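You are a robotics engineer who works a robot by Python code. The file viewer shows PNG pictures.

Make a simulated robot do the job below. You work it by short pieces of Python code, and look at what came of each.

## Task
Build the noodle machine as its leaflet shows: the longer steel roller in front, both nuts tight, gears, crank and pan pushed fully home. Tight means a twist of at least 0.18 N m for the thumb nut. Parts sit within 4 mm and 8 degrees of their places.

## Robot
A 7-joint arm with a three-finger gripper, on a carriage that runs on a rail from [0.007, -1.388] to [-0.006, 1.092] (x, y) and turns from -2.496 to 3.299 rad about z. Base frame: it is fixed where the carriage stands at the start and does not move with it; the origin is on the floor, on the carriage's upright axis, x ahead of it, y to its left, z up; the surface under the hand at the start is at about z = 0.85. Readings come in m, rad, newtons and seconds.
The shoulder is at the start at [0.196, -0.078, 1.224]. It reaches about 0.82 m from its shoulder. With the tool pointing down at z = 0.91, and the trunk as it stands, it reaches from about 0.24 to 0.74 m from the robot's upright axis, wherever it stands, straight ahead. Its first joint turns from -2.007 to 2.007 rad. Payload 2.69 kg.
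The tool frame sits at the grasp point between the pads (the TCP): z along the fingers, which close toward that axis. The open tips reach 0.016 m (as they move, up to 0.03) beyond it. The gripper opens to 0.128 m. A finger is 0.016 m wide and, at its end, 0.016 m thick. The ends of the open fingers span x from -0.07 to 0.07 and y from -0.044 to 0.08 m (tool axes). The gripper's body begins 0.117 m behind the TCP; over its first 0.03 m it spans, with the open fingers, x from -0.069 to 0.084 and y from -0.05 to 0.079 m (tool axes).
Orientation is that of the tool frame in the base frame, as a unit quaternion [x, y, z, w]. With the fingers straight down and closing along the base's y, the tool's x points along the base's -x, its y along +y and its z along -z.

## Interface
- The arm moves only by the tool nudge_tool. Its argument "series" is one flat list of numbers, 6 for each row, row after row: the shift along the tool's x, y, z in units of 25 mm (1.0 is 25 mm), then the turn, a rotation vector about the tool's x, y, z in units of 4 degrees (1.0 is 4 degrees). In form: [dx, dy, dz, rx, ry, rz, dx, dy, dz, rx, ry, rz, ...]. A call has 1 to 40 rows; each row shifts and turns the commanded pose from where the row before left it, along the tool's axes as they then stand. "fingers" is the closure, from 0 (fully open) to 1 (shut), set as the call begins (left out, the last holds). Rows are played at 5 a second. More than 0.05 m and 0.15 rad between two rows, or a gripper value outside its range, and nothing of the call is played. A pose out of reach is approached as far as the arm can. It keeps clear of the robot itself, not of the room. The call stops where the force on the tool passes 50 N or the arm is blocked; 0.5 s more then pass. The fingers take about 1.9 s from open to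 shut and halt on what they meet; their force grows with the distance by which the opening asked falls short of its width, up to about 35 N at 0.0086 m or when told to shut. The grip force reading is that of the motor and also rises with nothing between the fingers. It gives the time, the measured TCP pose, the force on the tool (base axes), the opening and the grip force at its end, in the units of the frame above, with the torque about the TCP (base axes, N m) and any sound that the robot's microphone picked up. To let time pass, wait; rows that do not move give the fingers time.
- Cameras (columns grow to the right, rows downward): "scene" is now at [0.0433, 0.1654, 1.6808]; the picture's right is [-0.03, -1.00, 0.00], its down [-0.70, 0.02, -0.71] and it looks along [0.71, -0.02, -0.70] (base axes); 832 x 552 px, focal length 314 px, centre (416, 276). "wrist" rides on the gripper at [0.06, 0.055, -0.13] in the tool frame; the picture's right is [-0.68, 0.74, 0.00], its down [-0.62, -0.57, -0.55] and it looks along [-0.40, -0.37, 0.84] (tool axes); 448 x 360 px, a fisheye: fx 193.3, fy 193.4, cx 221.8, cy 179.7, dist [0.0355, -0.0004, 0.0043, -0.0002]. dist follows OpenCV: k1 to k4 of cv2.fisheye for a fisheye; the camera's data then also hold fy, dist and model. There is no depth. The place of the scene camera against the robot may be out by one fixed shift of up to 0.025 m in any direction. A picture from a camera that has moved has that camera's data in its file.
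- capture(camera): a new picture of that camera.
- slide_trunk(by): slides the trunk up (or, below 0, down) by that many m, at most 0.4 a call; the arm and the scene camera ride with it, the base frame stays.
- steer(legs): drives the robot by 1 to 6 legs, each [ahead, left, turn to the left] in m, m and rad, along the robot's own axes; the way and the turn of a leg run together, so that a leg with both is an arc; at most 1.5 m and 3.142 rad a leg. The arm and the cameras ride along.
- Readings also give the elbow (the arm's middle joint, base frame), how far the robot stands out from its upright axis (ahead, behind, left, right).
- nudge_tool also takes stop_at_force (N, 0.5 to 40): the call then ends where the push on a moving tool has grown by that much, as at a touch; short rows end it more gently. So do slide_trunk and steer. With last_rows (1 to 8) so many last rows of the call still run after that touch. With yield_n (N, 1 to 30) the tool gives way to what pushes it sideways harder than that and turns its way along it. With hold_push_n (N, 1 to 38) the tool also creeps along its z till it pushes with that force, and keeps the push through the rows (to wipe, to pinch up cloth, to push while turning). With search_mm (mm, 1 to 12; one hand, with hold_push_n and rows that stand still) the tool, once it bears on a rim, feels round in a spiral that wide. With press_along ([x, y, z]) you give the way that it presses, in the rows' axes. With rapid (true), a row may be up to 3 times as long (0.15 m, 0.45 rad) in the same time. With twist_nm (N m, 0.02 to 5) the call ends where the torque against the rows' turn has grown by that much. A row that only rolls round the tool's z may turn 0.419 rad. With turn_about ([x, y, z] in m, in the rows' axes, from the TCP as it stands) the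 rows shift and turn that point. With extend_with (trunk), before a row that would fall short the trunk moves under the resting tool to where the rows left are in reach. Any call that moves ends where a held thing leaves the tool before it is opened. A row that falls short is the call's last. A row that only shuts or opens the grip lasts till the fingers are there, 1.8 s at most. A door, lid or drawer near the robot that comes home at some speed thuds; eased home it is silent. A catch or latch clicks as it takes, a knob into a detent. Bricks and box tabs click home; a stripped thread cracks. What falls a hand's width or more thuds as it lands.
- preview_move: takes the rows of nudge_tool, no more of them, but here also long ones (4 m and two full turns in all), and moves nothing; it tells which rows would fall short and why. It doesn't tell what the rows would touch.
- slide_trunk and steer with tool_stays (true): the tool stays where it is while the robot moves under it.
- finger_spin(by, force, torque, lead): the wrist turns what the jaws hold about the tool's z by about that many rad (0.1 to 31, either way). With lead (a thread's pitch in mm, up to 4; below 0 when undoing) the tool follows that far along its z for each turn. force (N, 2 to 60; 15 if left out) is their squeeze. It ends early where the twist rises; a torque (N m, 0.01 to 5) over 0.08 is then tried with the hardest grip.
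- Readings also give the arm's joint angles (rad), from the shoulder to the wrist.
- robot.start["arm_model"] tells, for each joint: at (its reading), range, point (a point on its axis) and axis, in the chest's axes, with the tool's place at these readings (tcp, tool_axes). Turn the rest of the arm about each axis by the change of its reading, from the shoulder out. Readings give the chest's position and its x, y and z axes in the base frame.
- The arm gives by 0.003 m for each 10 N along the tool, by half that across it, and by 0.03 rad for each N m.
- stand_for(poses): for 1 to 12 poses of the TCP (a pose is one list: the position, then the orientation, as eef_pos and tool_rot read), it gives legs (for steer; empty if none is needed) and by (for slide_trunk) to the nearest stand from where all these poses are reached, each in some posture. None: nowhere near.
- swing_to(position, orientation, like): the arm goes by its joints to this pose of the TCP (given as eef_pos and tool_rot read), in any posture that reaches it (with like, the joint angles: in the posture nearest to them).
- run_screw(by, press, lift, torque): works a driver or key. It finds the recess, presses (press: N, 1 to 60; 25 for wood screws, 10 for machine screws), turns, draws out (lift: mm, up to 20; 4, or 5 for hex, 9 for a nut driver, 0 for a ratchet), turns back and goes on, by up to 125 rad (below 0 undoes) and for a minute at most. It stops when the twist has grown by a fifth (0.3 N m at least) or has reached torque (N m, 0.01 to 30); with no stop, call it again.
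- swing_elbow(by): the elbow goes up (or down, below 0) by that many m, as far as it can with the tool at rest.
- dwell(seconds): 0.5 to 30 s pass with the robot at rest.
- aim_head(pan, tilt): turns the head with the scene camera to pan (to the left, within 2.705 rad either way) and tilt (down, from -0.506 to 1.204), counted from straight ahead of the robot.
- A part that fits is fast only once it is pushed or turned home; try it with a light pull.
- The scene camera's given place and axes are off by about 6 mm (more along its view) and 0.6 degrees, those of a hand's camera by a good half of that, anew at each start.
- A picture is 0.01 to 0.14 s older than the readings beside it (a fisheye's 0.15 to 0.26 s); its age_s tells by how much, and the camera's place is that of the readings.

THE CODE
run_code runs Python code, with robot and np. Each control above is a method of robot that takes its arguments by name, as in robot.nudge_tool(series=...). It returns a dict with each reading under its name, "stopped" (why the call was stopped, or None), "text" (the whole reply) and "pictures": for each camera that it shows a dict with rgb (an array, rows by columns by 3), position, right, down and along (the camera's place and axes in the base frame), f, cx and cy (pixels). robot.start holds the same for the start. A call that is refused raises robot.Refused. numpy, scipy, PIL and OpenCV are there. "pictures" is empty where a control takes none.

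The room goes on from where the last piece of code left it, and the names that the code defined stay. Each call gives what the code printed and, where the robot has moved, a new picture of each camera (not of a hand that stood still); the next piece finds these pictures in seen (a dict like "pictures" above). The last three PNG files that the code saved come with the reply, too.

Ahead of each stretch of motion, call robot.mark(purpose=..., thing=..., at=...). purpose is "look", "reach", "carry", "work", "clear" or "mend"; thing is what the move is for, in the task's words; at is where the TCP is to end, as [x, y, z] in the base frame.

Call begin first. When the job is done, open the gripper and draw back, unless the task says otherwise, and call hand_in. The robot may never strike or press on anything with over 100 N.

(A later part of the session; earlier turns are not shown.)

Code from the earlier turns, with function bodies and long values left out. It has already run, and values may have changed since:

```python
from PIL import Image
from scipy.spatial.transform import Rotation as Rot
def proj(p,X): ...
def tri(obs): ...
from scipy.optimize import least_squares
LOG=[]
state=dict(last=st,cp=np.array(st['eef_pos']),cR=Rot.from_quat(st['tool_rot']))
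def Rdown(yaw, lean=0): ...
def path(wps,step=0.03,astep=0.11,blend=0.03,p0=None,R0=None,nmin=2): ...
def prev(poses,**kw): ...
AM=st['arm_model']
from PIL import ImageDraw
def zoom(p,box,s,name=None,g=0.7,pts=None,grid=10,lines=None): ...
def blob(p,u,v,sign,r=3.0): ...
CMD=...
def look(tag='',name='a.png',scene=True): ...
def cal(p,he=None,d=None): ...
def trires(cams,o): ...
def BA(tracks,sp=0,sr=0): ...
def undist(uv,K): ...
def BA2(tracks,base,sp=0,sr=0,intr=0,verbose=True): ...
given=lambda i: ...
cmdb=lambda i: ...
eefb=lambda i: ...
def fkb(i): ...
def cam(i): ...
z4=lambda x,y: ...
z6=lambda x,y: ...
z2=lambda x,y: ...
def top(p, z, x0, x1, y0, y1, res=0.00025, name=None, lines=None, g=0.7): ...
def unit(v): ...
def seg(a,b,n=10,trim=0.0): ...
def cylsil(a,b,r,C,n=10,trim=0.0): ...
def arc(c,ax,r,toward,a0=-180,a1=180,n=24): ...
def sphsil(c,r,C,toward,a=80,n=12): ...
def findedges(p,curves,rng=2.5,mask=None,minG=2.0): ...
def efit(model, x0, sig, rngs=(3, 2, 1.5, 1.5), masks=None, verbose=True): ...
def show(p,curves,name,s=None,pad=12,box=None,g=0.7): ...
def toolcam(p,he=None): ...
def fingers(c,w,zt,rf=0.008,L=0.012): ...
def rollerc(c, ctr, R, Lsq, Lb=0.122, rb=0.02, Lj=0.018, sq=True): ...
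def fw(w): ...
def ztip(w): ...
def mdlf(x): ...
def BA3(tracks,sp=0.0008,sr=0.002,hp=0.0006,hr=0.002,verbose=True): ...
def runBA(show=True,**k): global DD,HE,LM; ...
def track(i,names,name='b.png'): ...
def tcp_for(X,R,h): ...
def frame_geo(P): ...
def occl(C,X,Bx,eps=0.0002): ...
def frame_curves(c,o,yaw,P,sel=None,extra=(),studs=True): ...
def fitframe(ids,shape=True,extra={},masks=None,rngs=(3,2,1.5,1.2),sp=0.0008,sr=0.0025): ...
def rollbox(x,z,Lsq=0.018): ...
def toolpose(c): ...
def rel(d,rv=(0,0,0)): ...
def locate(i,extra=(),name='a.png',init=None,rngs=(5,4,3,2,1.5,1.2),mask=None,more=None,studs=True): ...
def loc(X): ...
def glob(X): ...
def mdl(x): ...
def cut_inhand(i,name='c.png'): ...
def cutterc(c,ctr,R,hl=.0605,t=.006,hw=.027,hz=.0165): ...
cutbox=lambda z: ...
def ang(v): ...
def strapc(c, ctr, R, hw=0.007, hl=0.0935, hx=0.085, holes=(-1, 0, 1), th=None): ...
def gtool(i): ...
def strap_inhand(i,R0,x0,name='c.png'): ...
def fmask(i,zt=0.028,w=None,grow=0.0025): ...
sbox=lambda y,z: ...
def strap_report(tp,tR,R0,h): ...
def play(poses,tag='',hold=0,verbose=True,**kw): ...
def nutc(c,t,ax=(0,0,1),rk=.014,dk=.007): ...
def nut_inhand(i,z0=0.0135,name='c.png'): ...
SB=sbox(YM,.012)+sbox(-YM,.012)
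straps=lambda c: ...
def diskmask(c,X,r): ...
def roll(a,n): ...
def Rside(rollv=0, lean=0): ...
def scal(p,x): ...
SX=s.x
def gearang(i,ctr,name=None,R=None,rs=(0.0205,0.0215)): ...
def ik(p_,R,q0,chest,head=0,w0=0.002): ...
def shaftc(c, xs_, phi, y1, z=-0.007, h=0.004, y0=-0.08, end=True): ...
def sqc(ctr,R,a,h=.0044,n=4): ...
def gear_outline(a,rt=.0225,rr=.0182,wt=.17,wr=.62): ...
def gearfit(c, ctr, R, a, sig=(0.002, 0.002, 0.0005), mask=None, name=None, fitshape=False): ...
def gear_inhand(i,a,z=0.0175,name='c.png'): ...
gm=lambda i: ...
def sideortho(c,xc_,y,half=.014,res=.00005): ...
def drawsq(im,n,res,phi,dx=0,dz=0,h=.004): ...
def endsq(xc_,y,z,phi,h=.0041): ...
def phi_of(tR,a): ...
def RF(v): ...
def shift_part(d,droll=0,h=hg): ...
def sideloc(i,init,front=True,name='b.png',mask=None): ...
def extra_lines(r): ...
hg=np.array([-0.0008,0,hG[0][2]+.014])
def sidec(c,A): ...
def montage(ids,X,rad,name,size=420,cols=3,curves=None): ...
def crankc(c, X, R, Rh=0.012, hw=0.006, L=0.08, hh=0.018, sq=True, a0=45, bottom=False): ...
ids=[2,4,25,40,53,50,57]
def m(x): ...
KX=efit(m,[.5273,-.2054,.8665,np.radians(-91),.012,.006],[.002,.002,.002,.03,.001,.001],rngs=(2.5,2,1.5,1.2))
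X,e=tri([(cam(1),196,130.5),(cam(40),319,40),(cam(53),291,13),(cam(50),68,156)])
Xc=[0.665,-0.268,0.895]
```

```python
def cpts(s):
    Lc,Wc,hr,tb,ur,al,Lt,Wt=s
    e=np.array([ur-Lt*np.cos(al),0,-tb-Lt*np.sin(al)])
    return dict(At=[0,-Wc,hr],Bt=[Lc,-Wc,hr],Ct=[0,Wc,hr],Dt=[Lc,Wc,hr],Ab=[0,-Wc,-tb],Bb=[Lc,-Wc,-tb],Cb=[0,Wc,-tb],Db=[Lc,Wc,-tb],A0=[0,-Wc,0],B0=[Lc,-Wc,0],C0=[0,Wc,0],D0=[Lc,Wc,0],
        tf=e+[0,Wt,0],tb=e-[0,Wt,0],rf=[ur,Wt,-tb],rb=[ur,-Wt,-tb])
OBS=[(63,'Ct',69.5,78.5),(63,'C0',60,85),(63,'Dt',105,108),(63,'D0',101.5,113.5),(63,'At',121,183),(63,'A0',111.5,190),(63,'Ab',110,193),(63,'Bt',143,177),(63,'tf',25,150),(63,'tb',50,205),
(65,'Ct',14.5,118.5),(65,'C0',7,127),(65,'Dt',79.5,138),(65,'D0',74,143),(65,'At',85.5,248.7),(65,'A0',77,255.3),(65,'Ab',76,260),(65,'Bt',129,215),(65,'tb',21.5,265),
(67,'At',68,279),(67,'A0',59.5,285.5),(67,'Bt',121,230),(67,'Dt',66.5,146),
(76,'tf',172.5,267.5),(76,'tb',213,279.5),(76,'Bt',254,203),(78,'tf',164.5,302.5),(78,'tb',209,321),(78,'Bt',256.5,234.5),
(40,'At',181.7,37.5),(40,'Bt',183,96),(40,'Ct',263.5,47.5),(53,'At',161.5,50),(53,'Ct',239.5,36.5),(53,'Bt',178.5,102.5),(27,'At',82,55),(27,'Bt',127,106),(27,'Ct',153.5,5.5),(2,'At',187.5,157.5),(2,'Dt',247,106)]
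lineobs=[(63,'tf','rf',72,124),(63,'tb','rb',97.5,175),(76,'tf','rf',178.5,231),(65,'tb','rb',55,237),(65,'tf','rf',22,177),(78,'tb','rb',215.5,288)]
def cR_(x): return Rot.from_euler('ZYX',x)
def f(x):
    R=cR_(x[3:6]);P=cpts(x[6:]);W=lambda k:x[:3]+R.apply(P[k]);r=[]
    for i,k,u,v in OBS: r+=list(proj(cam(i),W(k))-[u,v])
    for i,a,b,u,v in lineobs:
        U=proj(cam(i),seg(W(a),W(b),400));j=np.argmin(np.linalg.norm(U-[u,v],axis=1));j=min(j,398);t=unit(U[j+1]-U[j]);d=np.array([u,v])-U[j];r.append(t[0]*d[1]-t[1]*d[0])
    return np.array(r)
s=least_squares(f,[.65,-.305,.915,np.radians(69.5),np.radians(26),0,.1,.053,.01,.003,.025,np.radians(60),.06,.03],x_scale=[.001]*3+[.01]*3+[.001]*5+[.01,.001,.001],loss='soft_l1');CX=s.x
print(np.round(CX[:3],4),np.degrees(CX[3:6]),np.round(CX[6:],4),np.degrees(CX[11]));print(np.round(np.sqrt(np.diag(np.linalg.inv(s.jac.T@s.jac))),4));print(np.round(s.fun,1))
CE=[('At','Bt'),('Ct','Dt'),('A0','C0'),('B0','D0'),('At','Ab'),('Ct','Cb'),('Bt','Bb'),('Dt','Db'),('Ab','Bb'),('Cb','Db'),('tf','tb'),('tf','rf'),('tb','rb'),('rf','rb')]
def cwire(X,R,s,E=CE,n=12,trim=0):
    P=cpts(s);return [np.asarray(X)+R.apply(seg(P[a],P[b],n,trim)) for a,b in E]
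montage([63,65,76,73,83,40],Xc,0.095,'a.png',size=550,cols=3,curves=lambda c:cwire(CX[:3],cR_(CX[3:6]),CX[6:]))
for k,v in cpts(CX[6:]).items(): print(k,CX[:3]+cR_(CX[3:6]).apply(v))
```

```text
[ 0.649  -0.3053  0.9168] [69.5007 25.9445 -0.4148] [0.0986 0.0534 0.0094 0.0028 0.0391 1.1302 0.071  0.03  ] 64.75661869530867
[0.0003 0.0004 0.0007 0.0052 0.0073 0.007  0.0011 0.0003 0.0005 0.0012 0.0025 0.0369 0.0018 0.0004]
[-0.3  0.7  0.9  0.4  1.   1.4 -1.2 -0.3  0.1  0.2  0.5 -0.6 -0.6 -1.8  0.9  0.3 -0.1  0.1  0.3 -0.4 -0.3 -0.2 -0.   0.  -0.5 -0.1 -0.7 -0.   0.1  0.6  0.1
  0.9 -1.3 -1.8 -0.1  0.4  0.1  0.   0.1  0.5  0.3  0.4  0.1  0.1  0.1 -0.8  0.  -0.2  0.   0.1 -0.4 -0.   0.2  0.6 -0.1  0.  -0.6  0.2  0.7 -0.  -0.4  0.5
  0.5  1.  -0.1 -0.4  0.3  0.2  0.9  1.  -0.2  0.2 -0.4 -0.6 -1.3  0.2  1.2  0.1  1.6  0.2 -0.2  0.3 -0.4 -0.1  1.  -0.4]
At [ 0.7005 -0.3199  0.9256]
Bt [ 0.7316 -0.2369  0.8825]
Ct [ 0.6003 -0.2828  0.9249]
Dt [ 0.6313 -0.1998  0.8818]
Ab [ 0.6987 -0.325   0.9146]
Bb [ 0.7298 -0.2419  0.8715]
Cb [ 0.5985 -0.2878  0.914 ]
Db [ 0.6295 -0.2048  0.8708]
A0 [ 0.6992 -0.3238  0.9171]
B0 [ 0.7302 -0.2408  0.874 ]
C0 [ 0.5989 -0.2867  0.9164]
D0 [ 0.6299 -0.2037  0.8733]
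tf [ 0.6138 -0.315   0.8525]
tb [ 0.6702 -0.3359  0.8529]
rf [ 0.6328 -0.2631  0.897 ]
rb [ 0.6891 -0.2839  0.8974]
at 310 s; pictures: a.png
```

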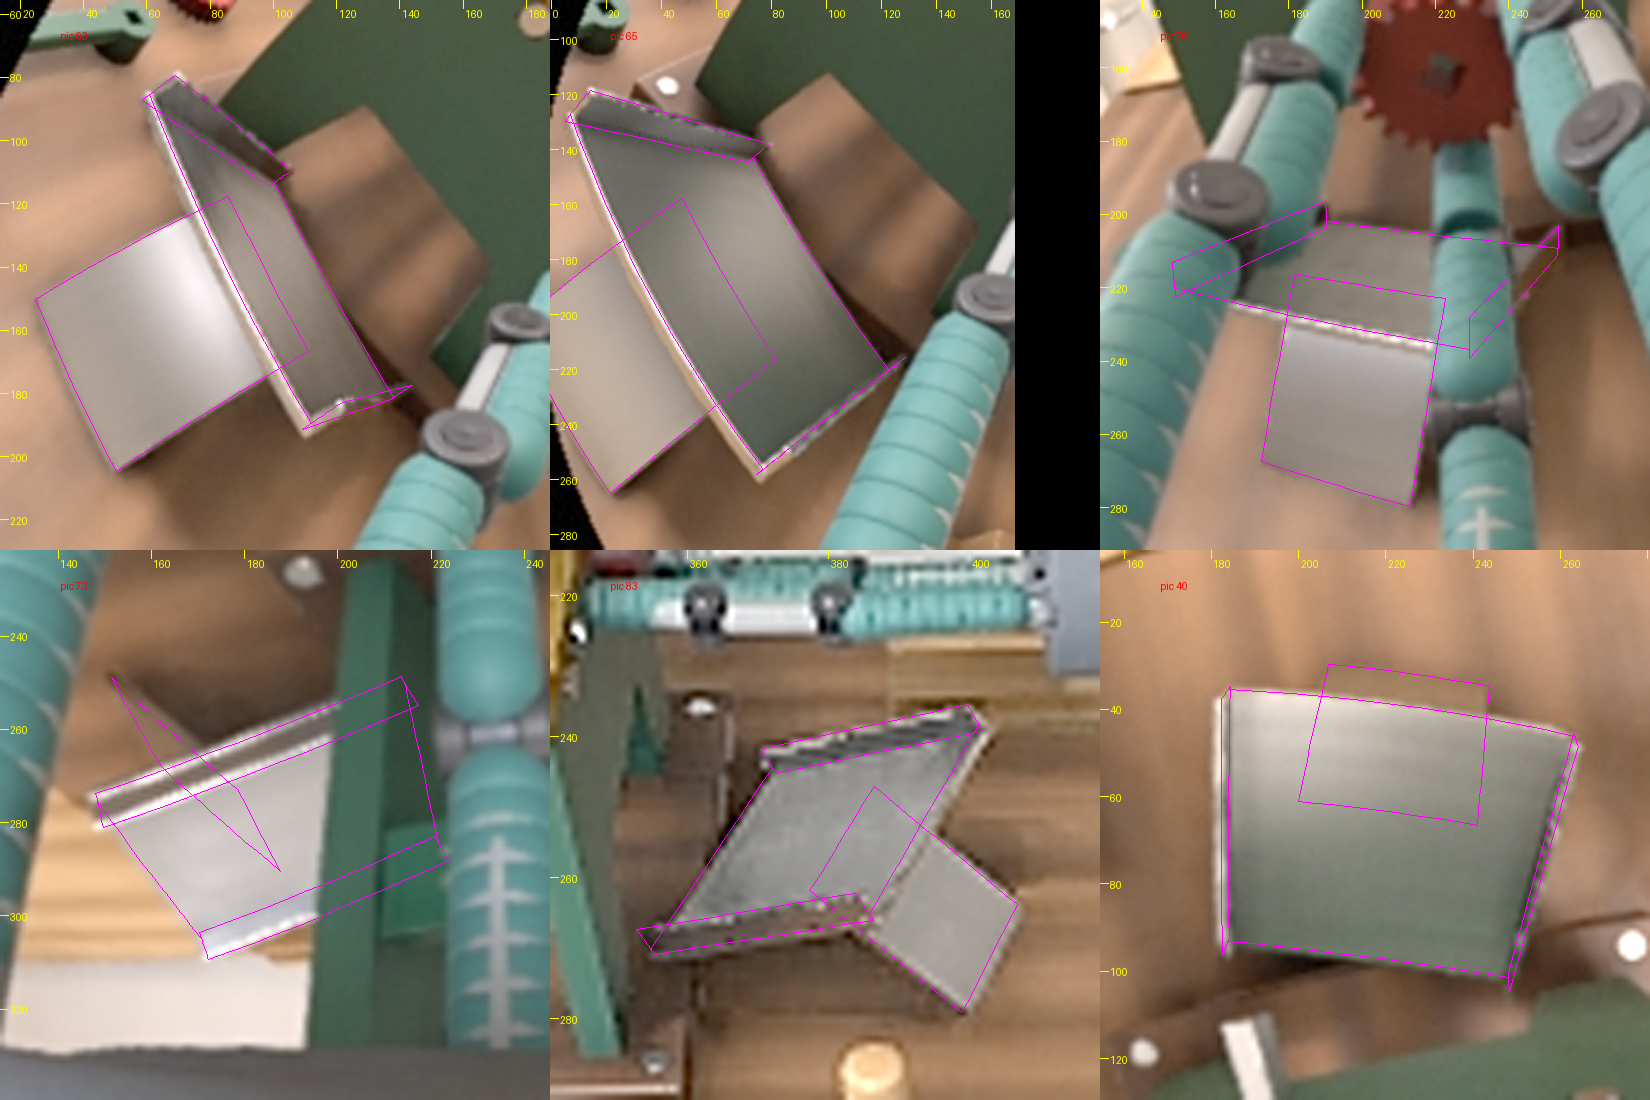

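```python
montage([73,75,57,59,50,4],[0.625,-0.275,0.885],0.07,'a.png',size=560,cols=3)
montage([73,75,57,59,50,4],[0.625,-0.275,0.885],0.07,'b.png',size=560,cols=3,curves=lambda c:cwire(CX[:3],cR_(CX[3:6]),CX[6:]))
montage([68,70,72,81,79,0],[0.665,-0.275,0.885],0.09,'c.png',size=560,cols=3)
```

```text
at 310 s; pictures: a.png, b.png, c.png
```

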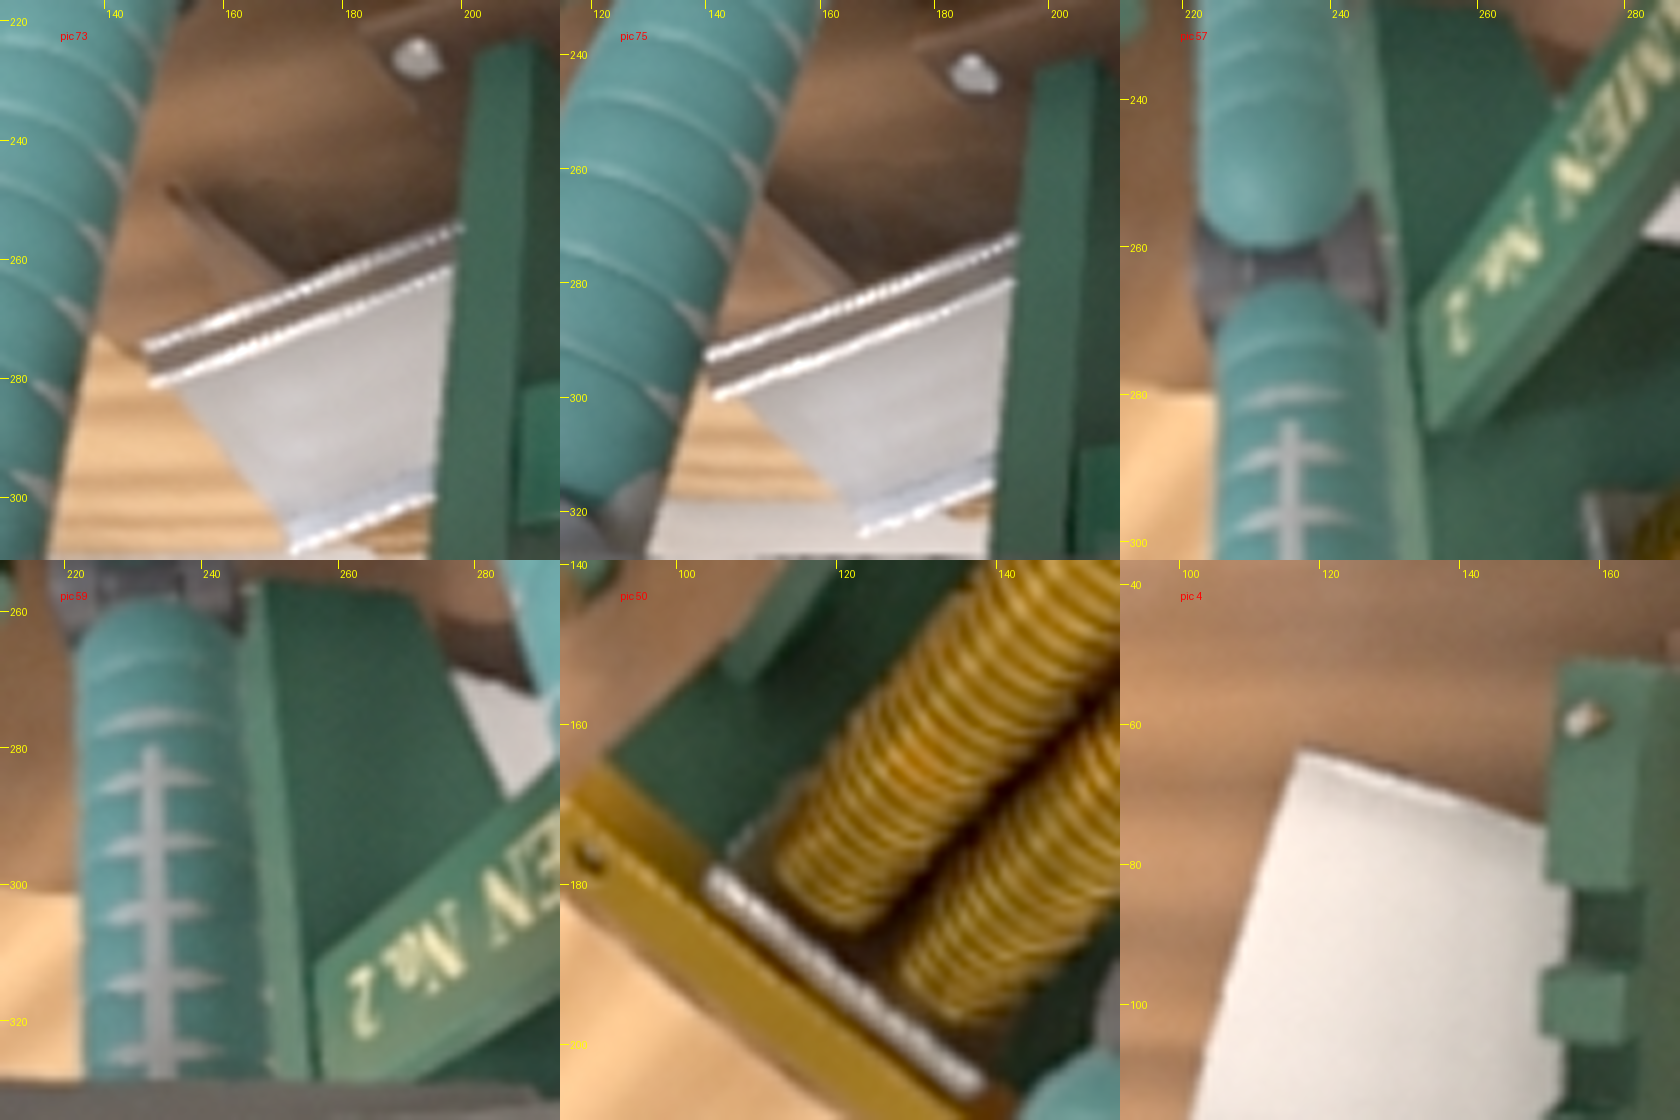

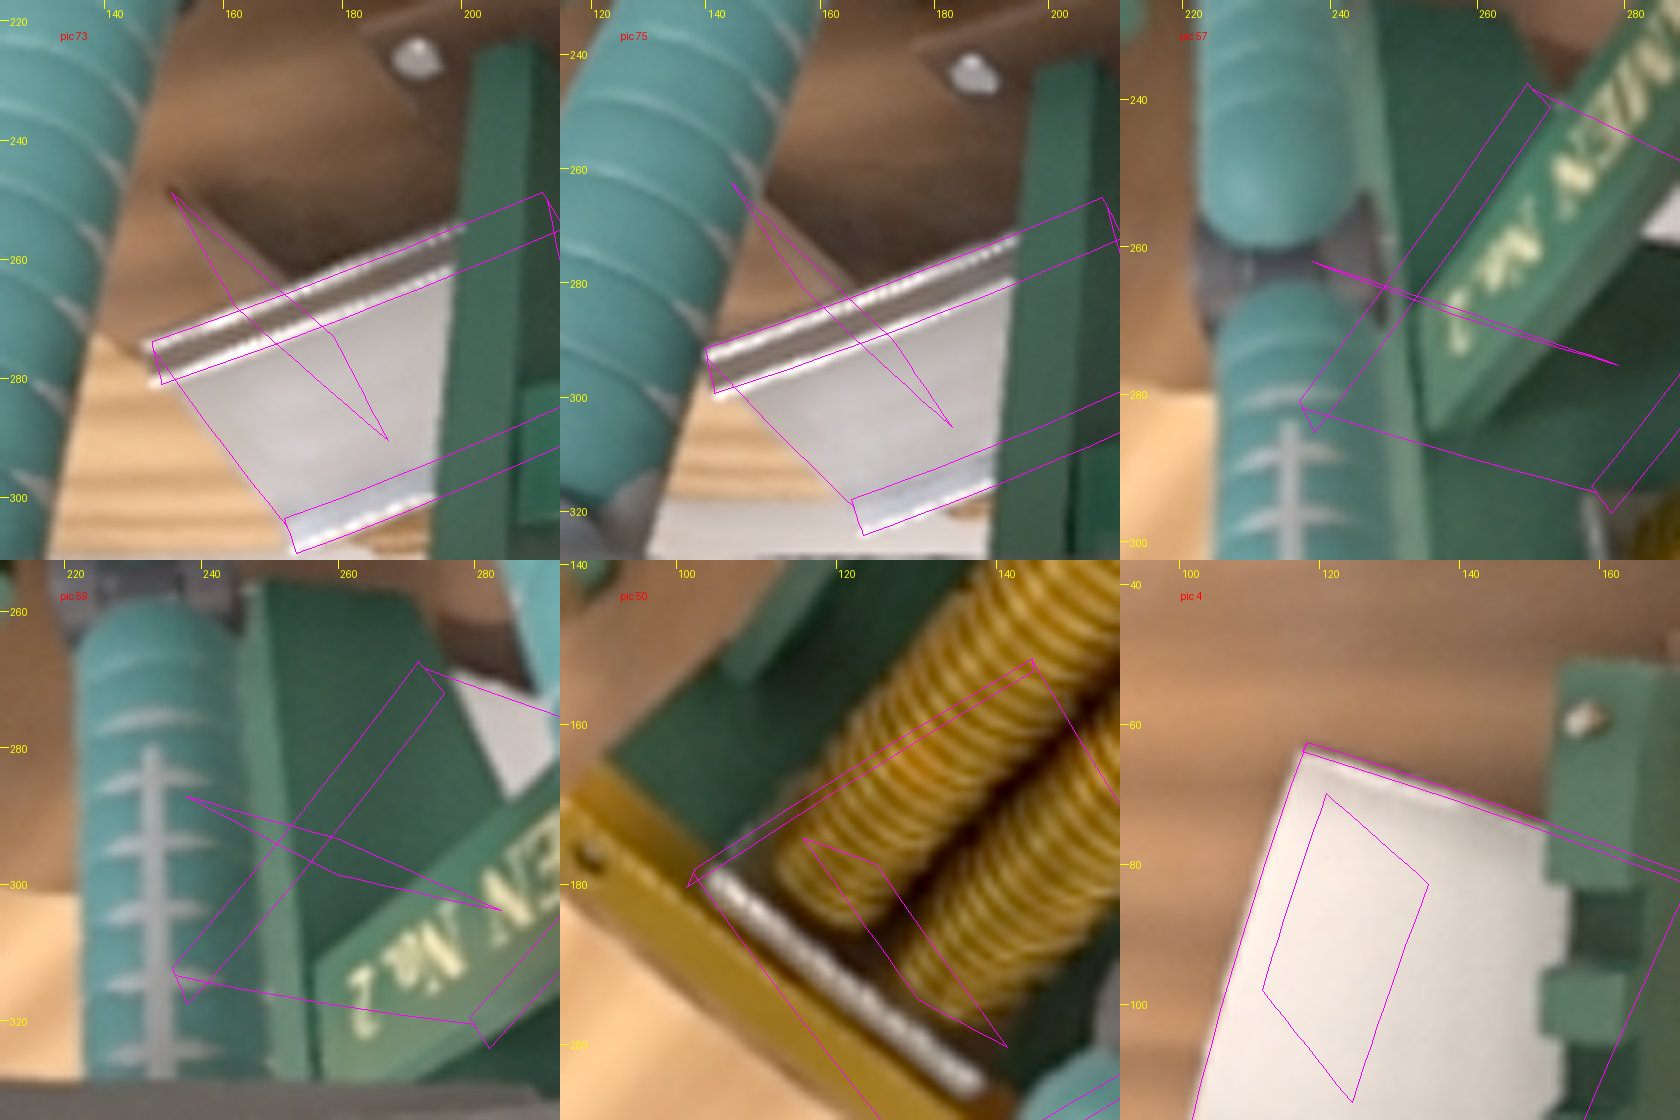

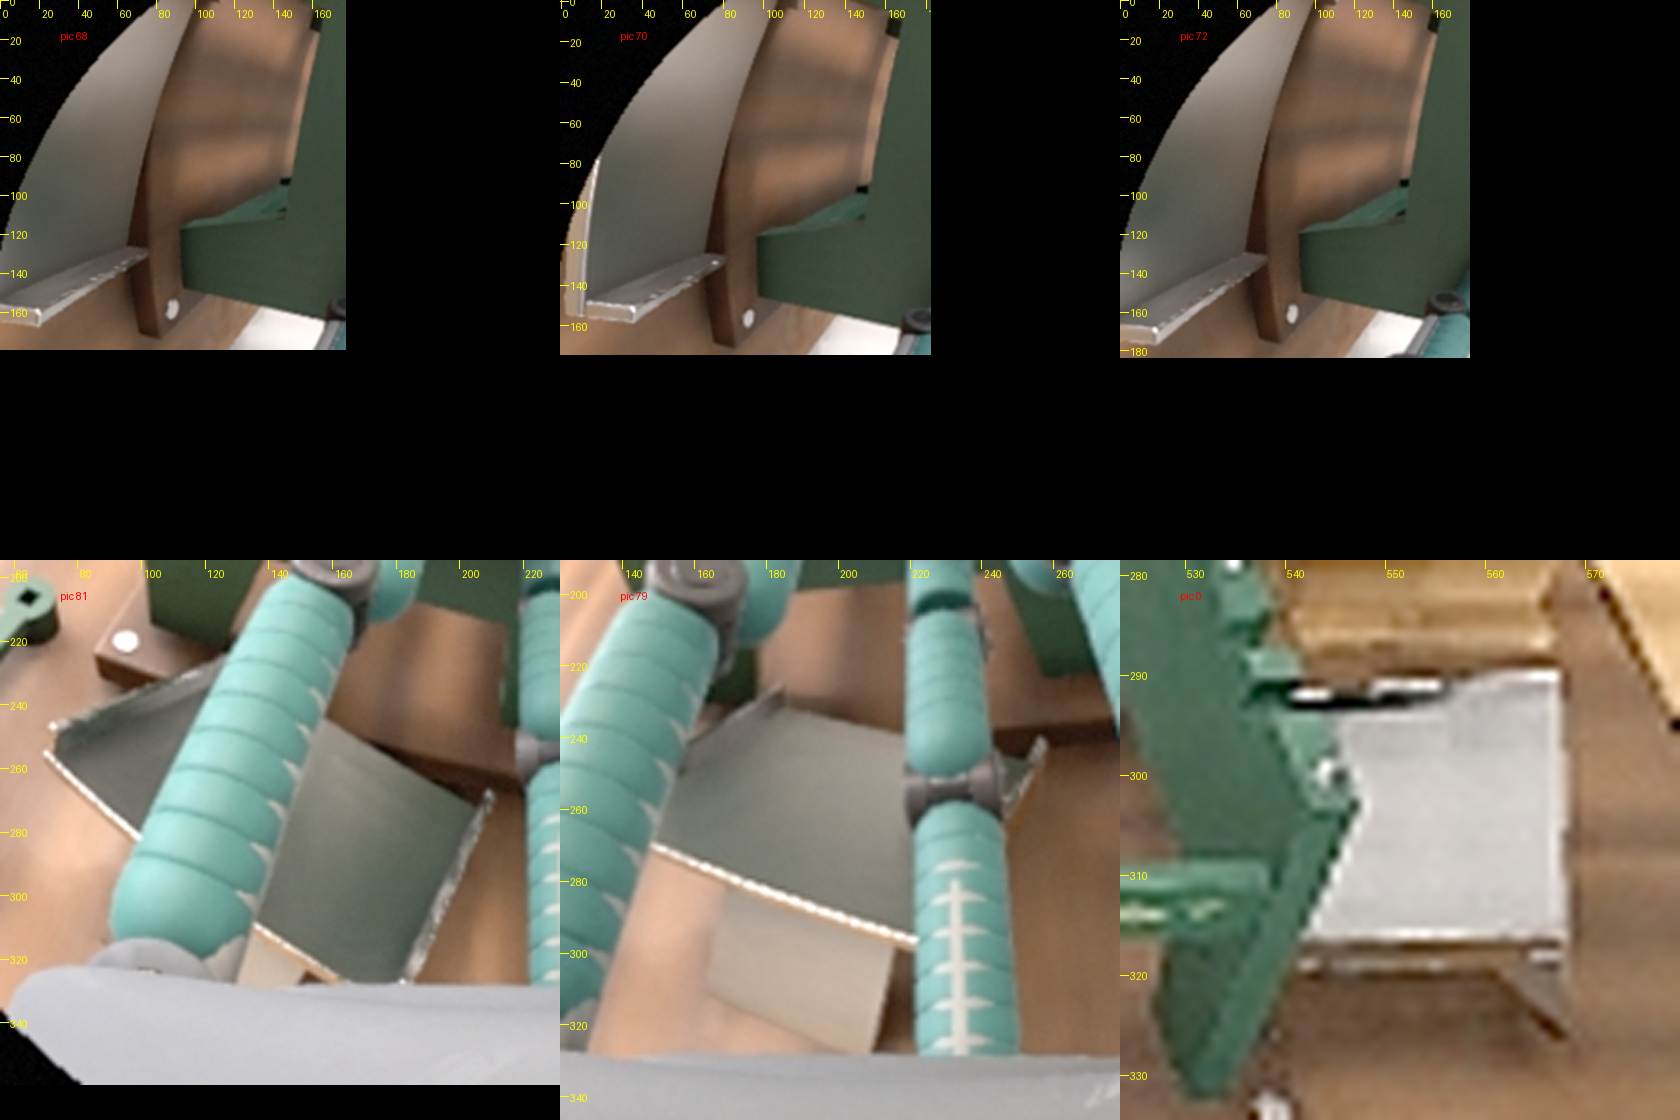

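```python
Lc,Wc,hr=CX[6:9];Rc=cR_(CX[3:6])
g=np.array([[u,v,0] for u in np.linspace(0,Lc,60) for v in np.linspace(-Wc,Wc,60)]+[[u,s_*Wc+d,h] for u in np.linspace(0,Lc,100) for s_ in(-1,1) for h in(hr/2,hr+.0005) for d in(-.0015,.0015)]);G=CX[:3]+Rc.apply(g)
Gl=loc(G)
for ph in [0,-30,-50,-60,-70,-75,-80,-85,-90,-95]:
    cx_=.0258-.084*np.cos(np.radians(ph));cz=-.0075+.084*np.sin(np.radians(ph));out=[]
    for yend in(-.169,-.175):
        dr=np.maximum(np.hypot(Gl[:,0]-cx_,Gl[:,2]-cz)-.011,-1);dy=np.maximum(np.maximum(yend-Gl[:,1],Gl[:,1]+.091),0)
        out.append(np.where(dy>0,np.hypot(np.maximum(dr,0),dy),dr).min())
    print(ph,np.round(out,4))
print(AM['range']);print(state['last']['text'])
# base plate top
print(tri([(cam(65),42.5,116.5),(cam(67),28,122.5),(cam(40),276.5,94),(cam(53),269,77),(cam(81),95,220),(cam(2),240.5,77.5)]))
```

```text
0 [0.0652 0.0652]
-30 [0.0316 0.0303]
-50 [0.0141 0.0116]
-60 [0.0083 0.0058]
-70 [0.0047 0.0023]
-75 [0.0038 0.0014]
-80 [0.0034 0.001 ]
-85 [0.0036 0.0011]
-90 [-0.0006 -0.0042]
-95 [-0.0042 -0.007 ]
[[-1.95477, 1.95477], [-2.35619, 2.35619], [-0.31416, 2.70526], [0.03491, 2.56563], [-2.86234, 2.86234], [-2.86234, 2.86234], [-3.00197, 3.00197]]
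time: 309.7
eef_pos: [0.7026, -0.2273, 0.9999]
tool_rot: [0.17, 0.686, 0.687, -0.17]
ft_force: [0.4, -0.3, 0.1]
mean force: [0.4, -0.95, -0.24]
torque: [-0.02, -0.02, -0.02]
gripper_width: 0.0545
finger_force: 0.0
joint angles: [0.503, -0.672, 1.248, 0.763, 1.124, 1.703, -0.482]
elbow: [0.4774, -0.5431, 1.0694]
joints allow a turn about the tool's z of: [3.665, -2.967]
trunk travel left (down, up): [-0.627, 0.363]
robot x, y, heading: [-0.0, -0.5181, -0.003]
stands out: [0.771, 0.218, 1.819, 1.083]
chest position: [0.0033, -0.5151, 1.01]
chest axes: [[1.0, -0.0015, 0.0], [0.0015, 1.0, 0.0], [0.0, 0.0, 1.0]]
head pan, tilt: [-0.031, 0.782]
(array([ 0.5786, -0.2073,  0.8689]), [array([-0.3,  0.2]), array([-0.3, -0.1]), array([0.6, 0.1]), array([-0.3, -0.2]), array([ 0.1, -0. ]), array([0.4, 0.4])])
at 310 s; pictures: none, as the robot has not moved
```

```python
def gripwire(tp,tR):
    o=[arc([0,0,z],[0,0,1],.05,[1,0,0]) for z in(-.117,-.147,-.177)]+[seg([0,0,z],[-.085,0,z]) for z in(-.117,-.147,-.177)]
    return [tp+tR.apply(k) for k in o]
ims=[]
for i in [0,3,5,45,52,58,74,62,69,77,14,41]:
    c=scal(LOG[i],SX);tp=LOG[i]['tp'];tR=Rot.from_quat(LOG[i]['tq']);X=tp+tR.apply([0,0,-.13]);u=proj(c,X);r=int(c['f']*.14/np.linalg.norm(X-c['position']))
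    box=(max(0,int(u[0]-r)),max(0,int(u[1]-r)),min(832,int(u[0]+r)),min(552,int(u[1]+r)))
    im=zoom(c,box,400/(2*r),None,grid=0,lines=[proj(c,k) for k in gripwire(tp,tR)[3:]]);ImageDraw.Draw(im).text((10,10),'pic %d'%i,fill='red');ims.append(im)
M=Image.new('RGB',(1600,1200))
for k,im in enumerate(ims): M.paste(im,((k%4)*400,(k//4)*400))
M.save('a.png');print(CMD[75],CMD[75][1].as_euler('ZYX',degrees=True),LOG[75]['tp'],CMD[60][0],LOG[60]['tp'],CMD[73][0],LOG[73]['tp'])
```

```text
(array([ 0.5043, -0.1272,  0.8815]), Rotation.from_matrix(array([[-0.9583, -0.2857,  0.    ],
                            [-0.2857,  0.9583,  0.    ],
                            [-0.    ,  0.    , -1.    ]]))) [-163.4    0.  -180. ] [ 0.5033 -0.1272  0.882 ] [ 0.5123 -0.0554  0.8811] [ 0.513  -0.0539  0.8807] [ 0.5025 -0.1295  0.9095] [ 0.5019 -0.1308  0.9086]
at 310 s; pictures: a.png
```

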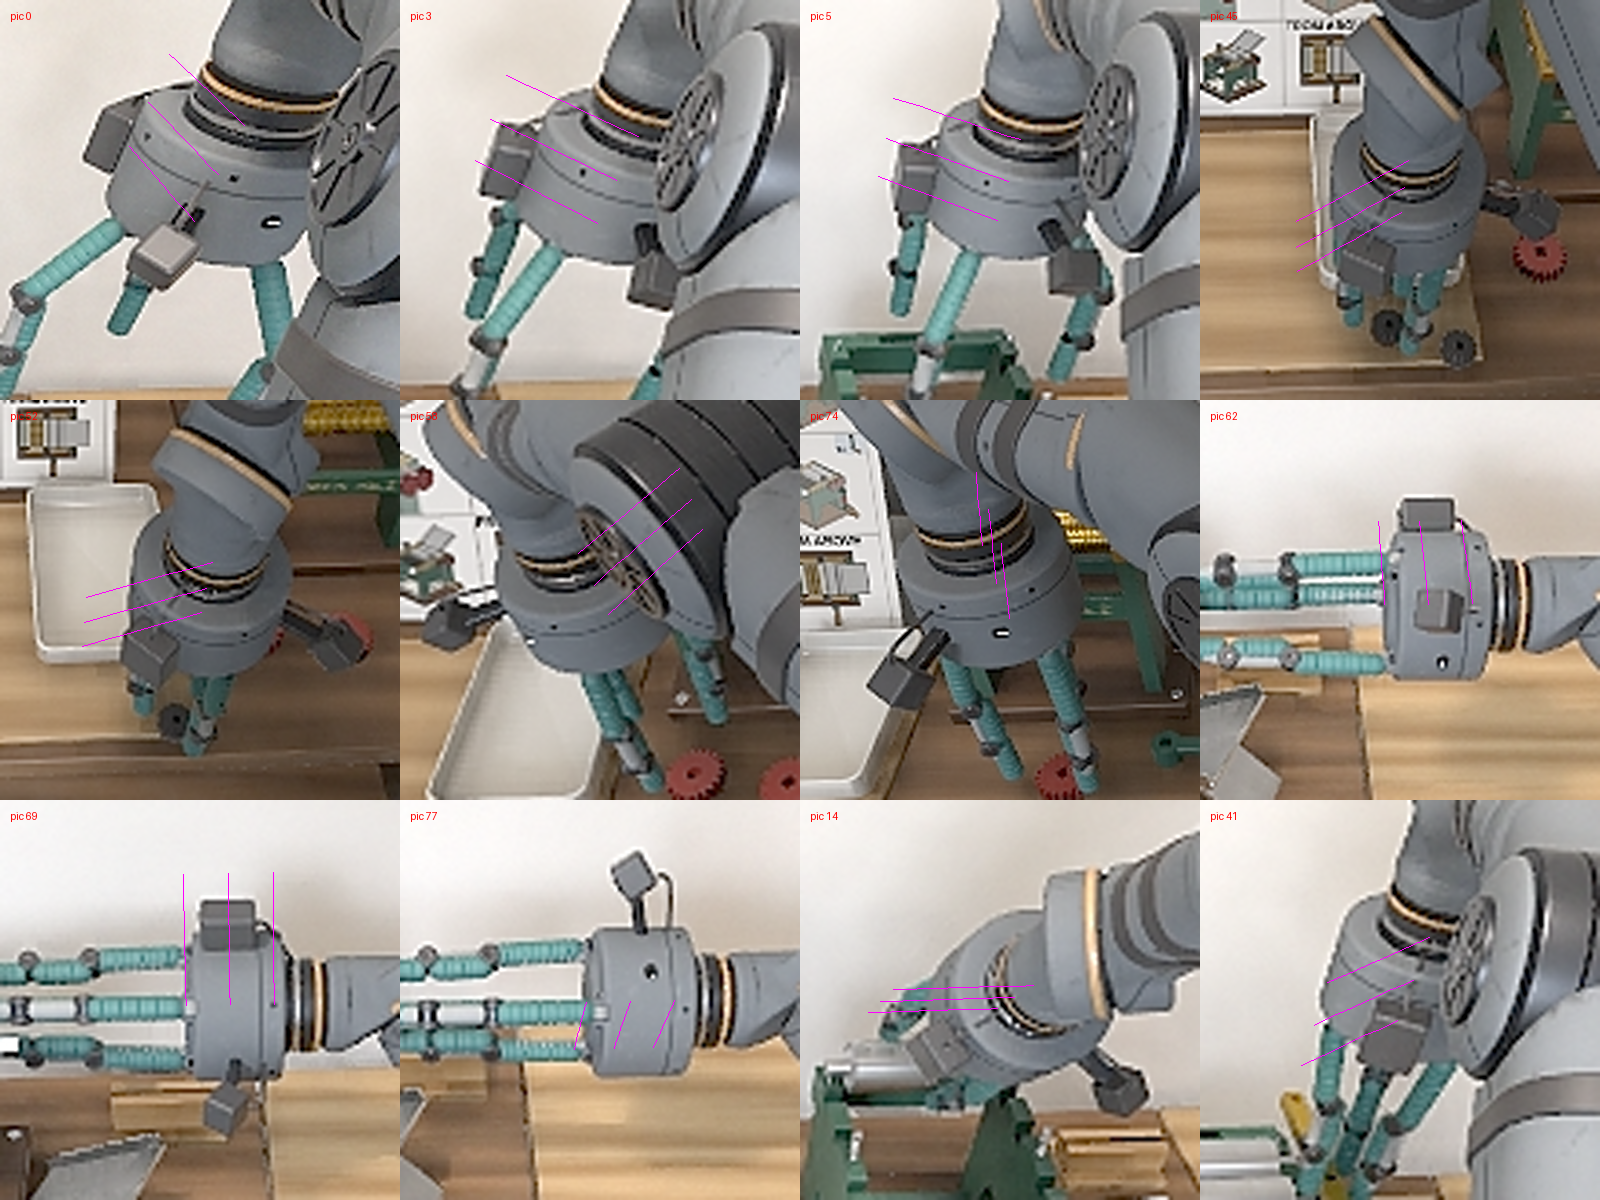

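```python
print(SB)
def Rmix(t,rl): return Rot.from_euler('x',-90*t,degrees=True)*Rside(rl,0)
print((Rmix(1,-115.4)*Rdown(115.4).inv()).magnitude())
KY=115.4
W=[rel([0,-0.06,0]),([0.66,-0.31,1.012],Rmix(.15,5)),([0.59,-0.305,1.025],Rmix(.45,-40)),([0.53,-0.265,1.02],Rmix(.75,-82)),([0.512,-0.213,0.98],Rmix(1,-KY)),([0.5255,-0.205,0.912],Rdown(KY))]
P=path(W,astep=0.12);print(len(P));r=prev(P)
q=np.array(state['last']['joint angles']);ch=np.array(state['last']['chest position'])
for p_,R in P[::2]+P[-1:]:
    q,e=ik(p_,R,q,ch);print(p_,q,round(e,4))
```

```text
[((-0.096, np.float64(0.06071131388115029), -0.0009999999999999992), (0.096, np.float64(0.07871131388115028), 0.013000000000000001)), ((-0.096, np.float64(-0.07871131388115028), -0.0009999999999999992), (0.096, np.float64(-0.06071131388115029), 0.013000000000000001))]
2.7194799110210365e-16
31
every row is in reach
[ 0.7032 -0.2355  1.0013] [ 0.5184 -0.6708  1.2458  0.7633  1.1089  1.7215 -0.4851] 0.0
[ 0.7005 -0.2794  1.002 ] [ 0.595  -0.6809  1.2416  0.7697  1.0437  1.8029 -0.521 ] 0.0
[ 0.681  -0.2981  1.0068] [ 0.7186 -0.8027  1.1423  0.8217  0.9441  1.7554 -0.6439] 0.0
[ 0.6593 -0.3085  1.012 ] [ 0.8419 -0.9468  1.0299  0.8983  0.872   1.6689 -0.7555] 0.0
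[ 0.6406 -0.3086  1.0156] [ 0.8623 -0.9937  0.9645  0.8821  0.7375  1.666  -0.8465] 0.0
[ 0.6223 -0.3073  1.019 ] [ 0.8896 -1.0632  0.8886  0.8879  0.6155  1.6377 -0.9303] 0.0
[ 0.6039 -0.306   1.0224] [ 0.9271 -1.1564  0.8045  0.9156  0.5027  1.5835 -1.0036] 0.0
[ 0.5861 -0.302   1.0245] [ 0.9407 -1.2376  0.7301  0.9393  0.3791  1.5422 -1.0704] 0.0
[ 0.5695 -0.2913  1.0233] [ 0.855  -1.2257  0.6922  0.9105  0.2068  1.6084 -1.1616] 0.0
[ 0.553  -0.2803  1.0219] [ 0.7735 -1.234   0.6506  0.9001  0.0387  1.6559 -1.2477] 0.0
[ 0.5365 -0.2693  1.0205] [ 0.6986 -1.2641  0.6081  0.9081 -0.1262  1.684  -1.3239] 0.0
[ 0.5263 -0.2542  1.0117] [ 0.5577 -1.2136  0.6087  0.887  -0.29    1.7714 -1.4508] 0.0
[ 0.5201 -0.2365  0.9981] [ 0.3741 -1.1062  0.637   0.8543 -0.4521  1.8851 -1.6193] 0.0
[ 0.5143 -0.219   0.9838] [ 0.2038 -1.014   0.6683  0.8393 -0.6069  1.9678 -1.7823] 0.0
[ 0.5197 -0.2084  0.941 ] [ 0.2251 -1.0698  0.7572  0.8511 -0.59    1.8583 -1.7594] 0.0
[ 0.5255 -0.205   0.912 ] [ 0.2666 -1.1133  0.8189  0.8531 -0.5492  1.771  -1.7165] 0.0
[ 0.5255 -0.205   0.912 ] [ 0.2666 -1.1133  0.8189  0.8531 -0.5492  1.771  -1.7165] 0.0
at 310 s; pictures: scene, wrist
```

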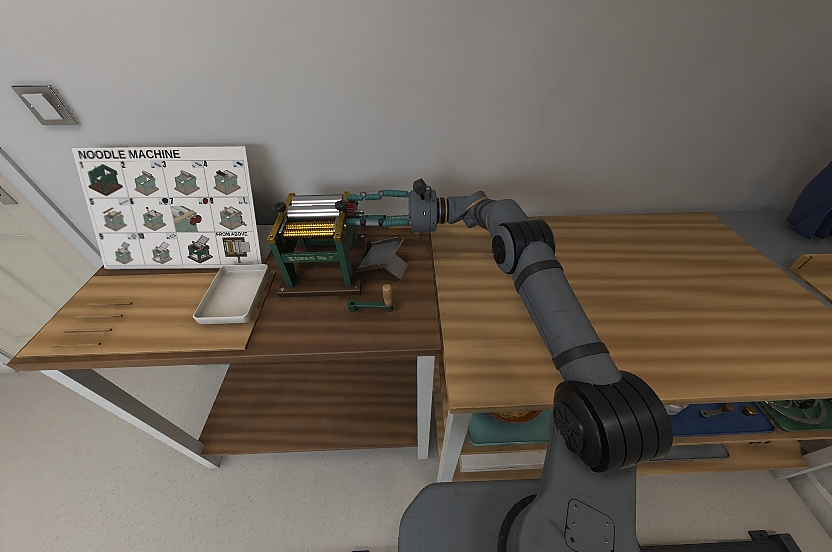

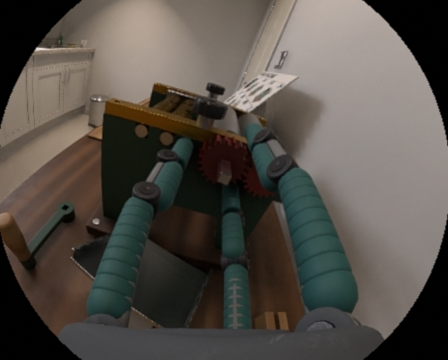

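```python
W[-1]=([0.5255,-0.205,0.912],Rdown(KY,1.5));P=path(W,astep=0.12)
robot.mark(purpose='reach',thing='crank',at=[0.527,-0.205,0.882])
r=play(P,'toK',hold=2)
w=look('ka','a.png')
```

```text
stop: None | t 316.3 pos [0.5254, -0.206, 0.9115] q [0.847, -0.532, 0.008, -0.006] F [1.2, 0.2, 0.2] T [0.01, 0.03, -0.01] w 0.0545 gf 0.0 J [0.309, -1.173, 0.831, 0.836, -0.559, 1.758, -1.698] | cmd [ 0.5255 -0.205   0.912 ] | log 84
wrist pic 84
at 316 s; pictures: scene, wrist, a.png
```

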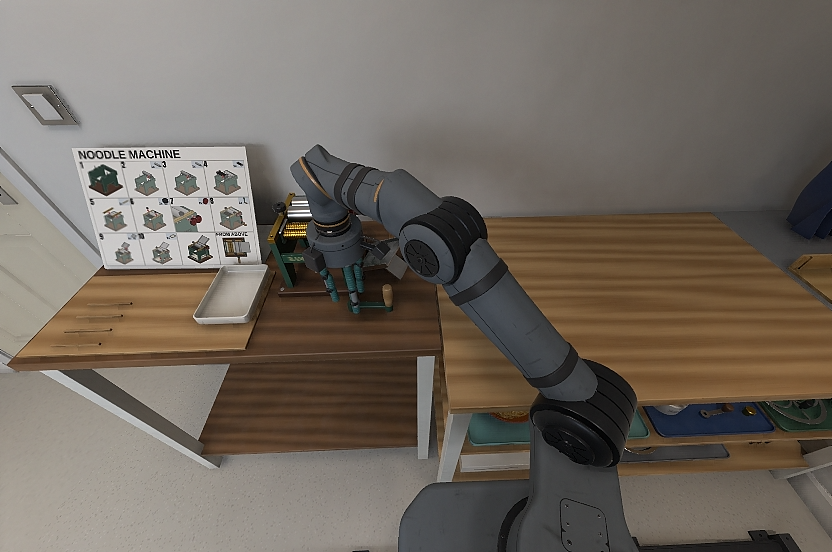

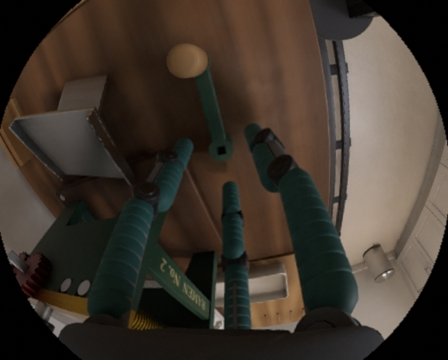

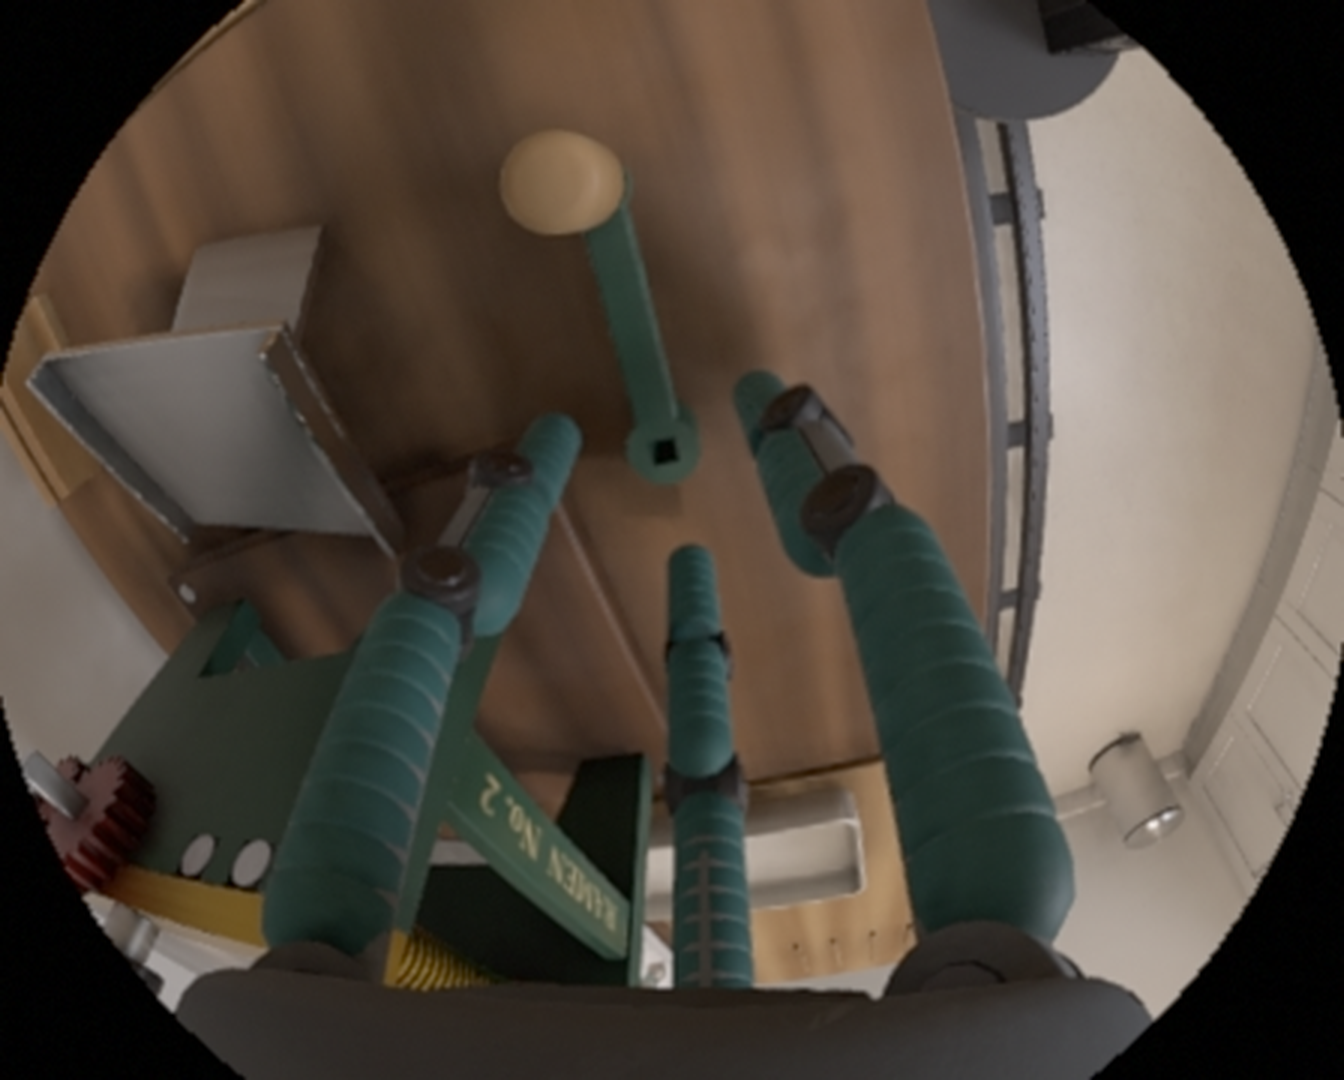

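```python
def m(x): return [(cam(84),crankc(cam(84),[x[0],x[1],.868],Rot.from_euler('z',x[2]),.0119,.0063))]
x=efit(m,[KX[0],KX[1],KX[3]],[.002,.002,.02]);show(*m(x)[0],'a.png',g=.5);tp,tR=gtool(84);print(tp,tp-state['cp'],tR.inv().apply(np.r_[x[:2],.868]-tp),(tR*state['cR'].inv()).as_rotvec());print(hg)
```

```text
fit [0.52763, -0.20411, -1.66271] sd [0.0001, 0.00011, 0.00312] med px 0.22 n 66
[ 0.5256 -0.2055  0.9124] [ 0.0001 -0.0005  0.0004] [-0.0008 -0.0015  0.0445] [0.0013 0.0052 0.007 ]
[-0.0008  0.      0.0317]
at 316 s; pictures: a.png
```

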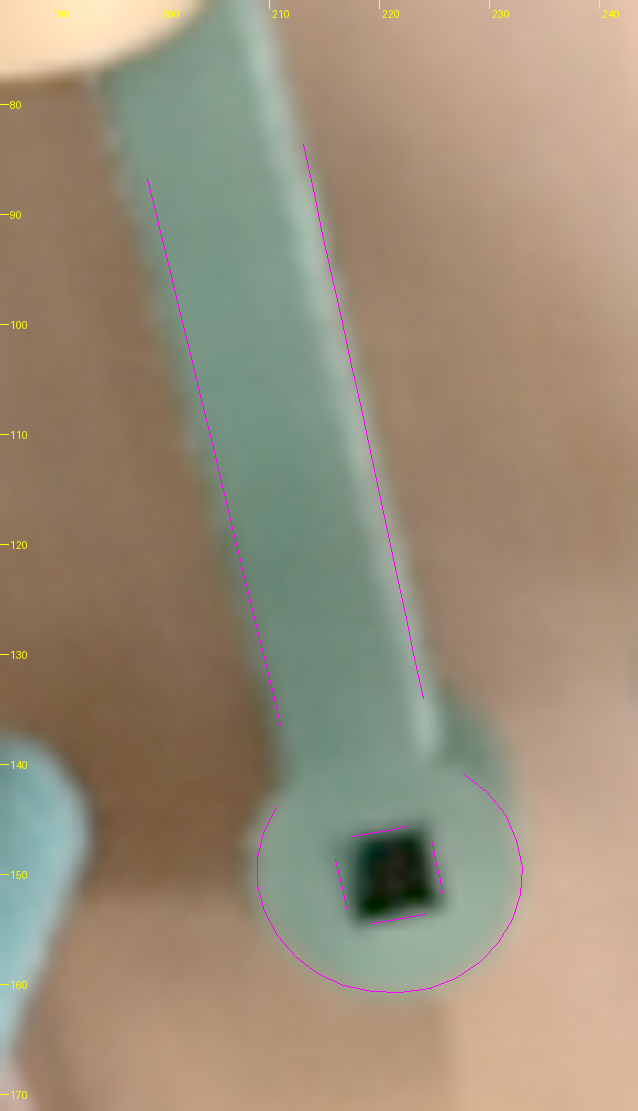

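```python
tgt=state['cp']+state['cR'].apply([0,-0.0013,0.0303]);print(tgt)
r=play(path([(tgt,state['cR'])],step=.01),'kdown',fingers=fw(0.037),stop_at_force=8)
if not r['stopped']:
    r=play([],'kgrip',hold=4,fingers=fw(0.0125));w=look('kgrip','a.png',scene=False)
```

```text
[ 0.5275 -0.2044  0.8817]
stop: None | t 318.1 pos [0.5265, -0.2048, 0.8804] q [0.847, -0.532, 0.013, -0.009] F [0.1, 0.8, 2.4] T [0.0, 0.04, -0.02] w 0.0373 gf 0.1 J [0.368, -1.241, 0.883, 0.859, -0.518, 1.649, -1.641] | cmd [ 0.5275 -0.2044  0.8817] | log 86
stop: None | t 319.7 pos [0.5279, -0.2063, 0.8806] q [0.847, -0.532, 0.012, -0.009] F [-0.2, 0.9, 0.3] T [0.07, 0.01, 0.0] w 0.0238 gf 34.1 J [0.372, -1.243, 0.883, 0.86, -0.515, 1.646, -1.641] | cmd [ 0.5275 -0.2044  0.8817] | log 86
wrist pic 86
at 320 s; pictures: scene, wrist, a.png
```

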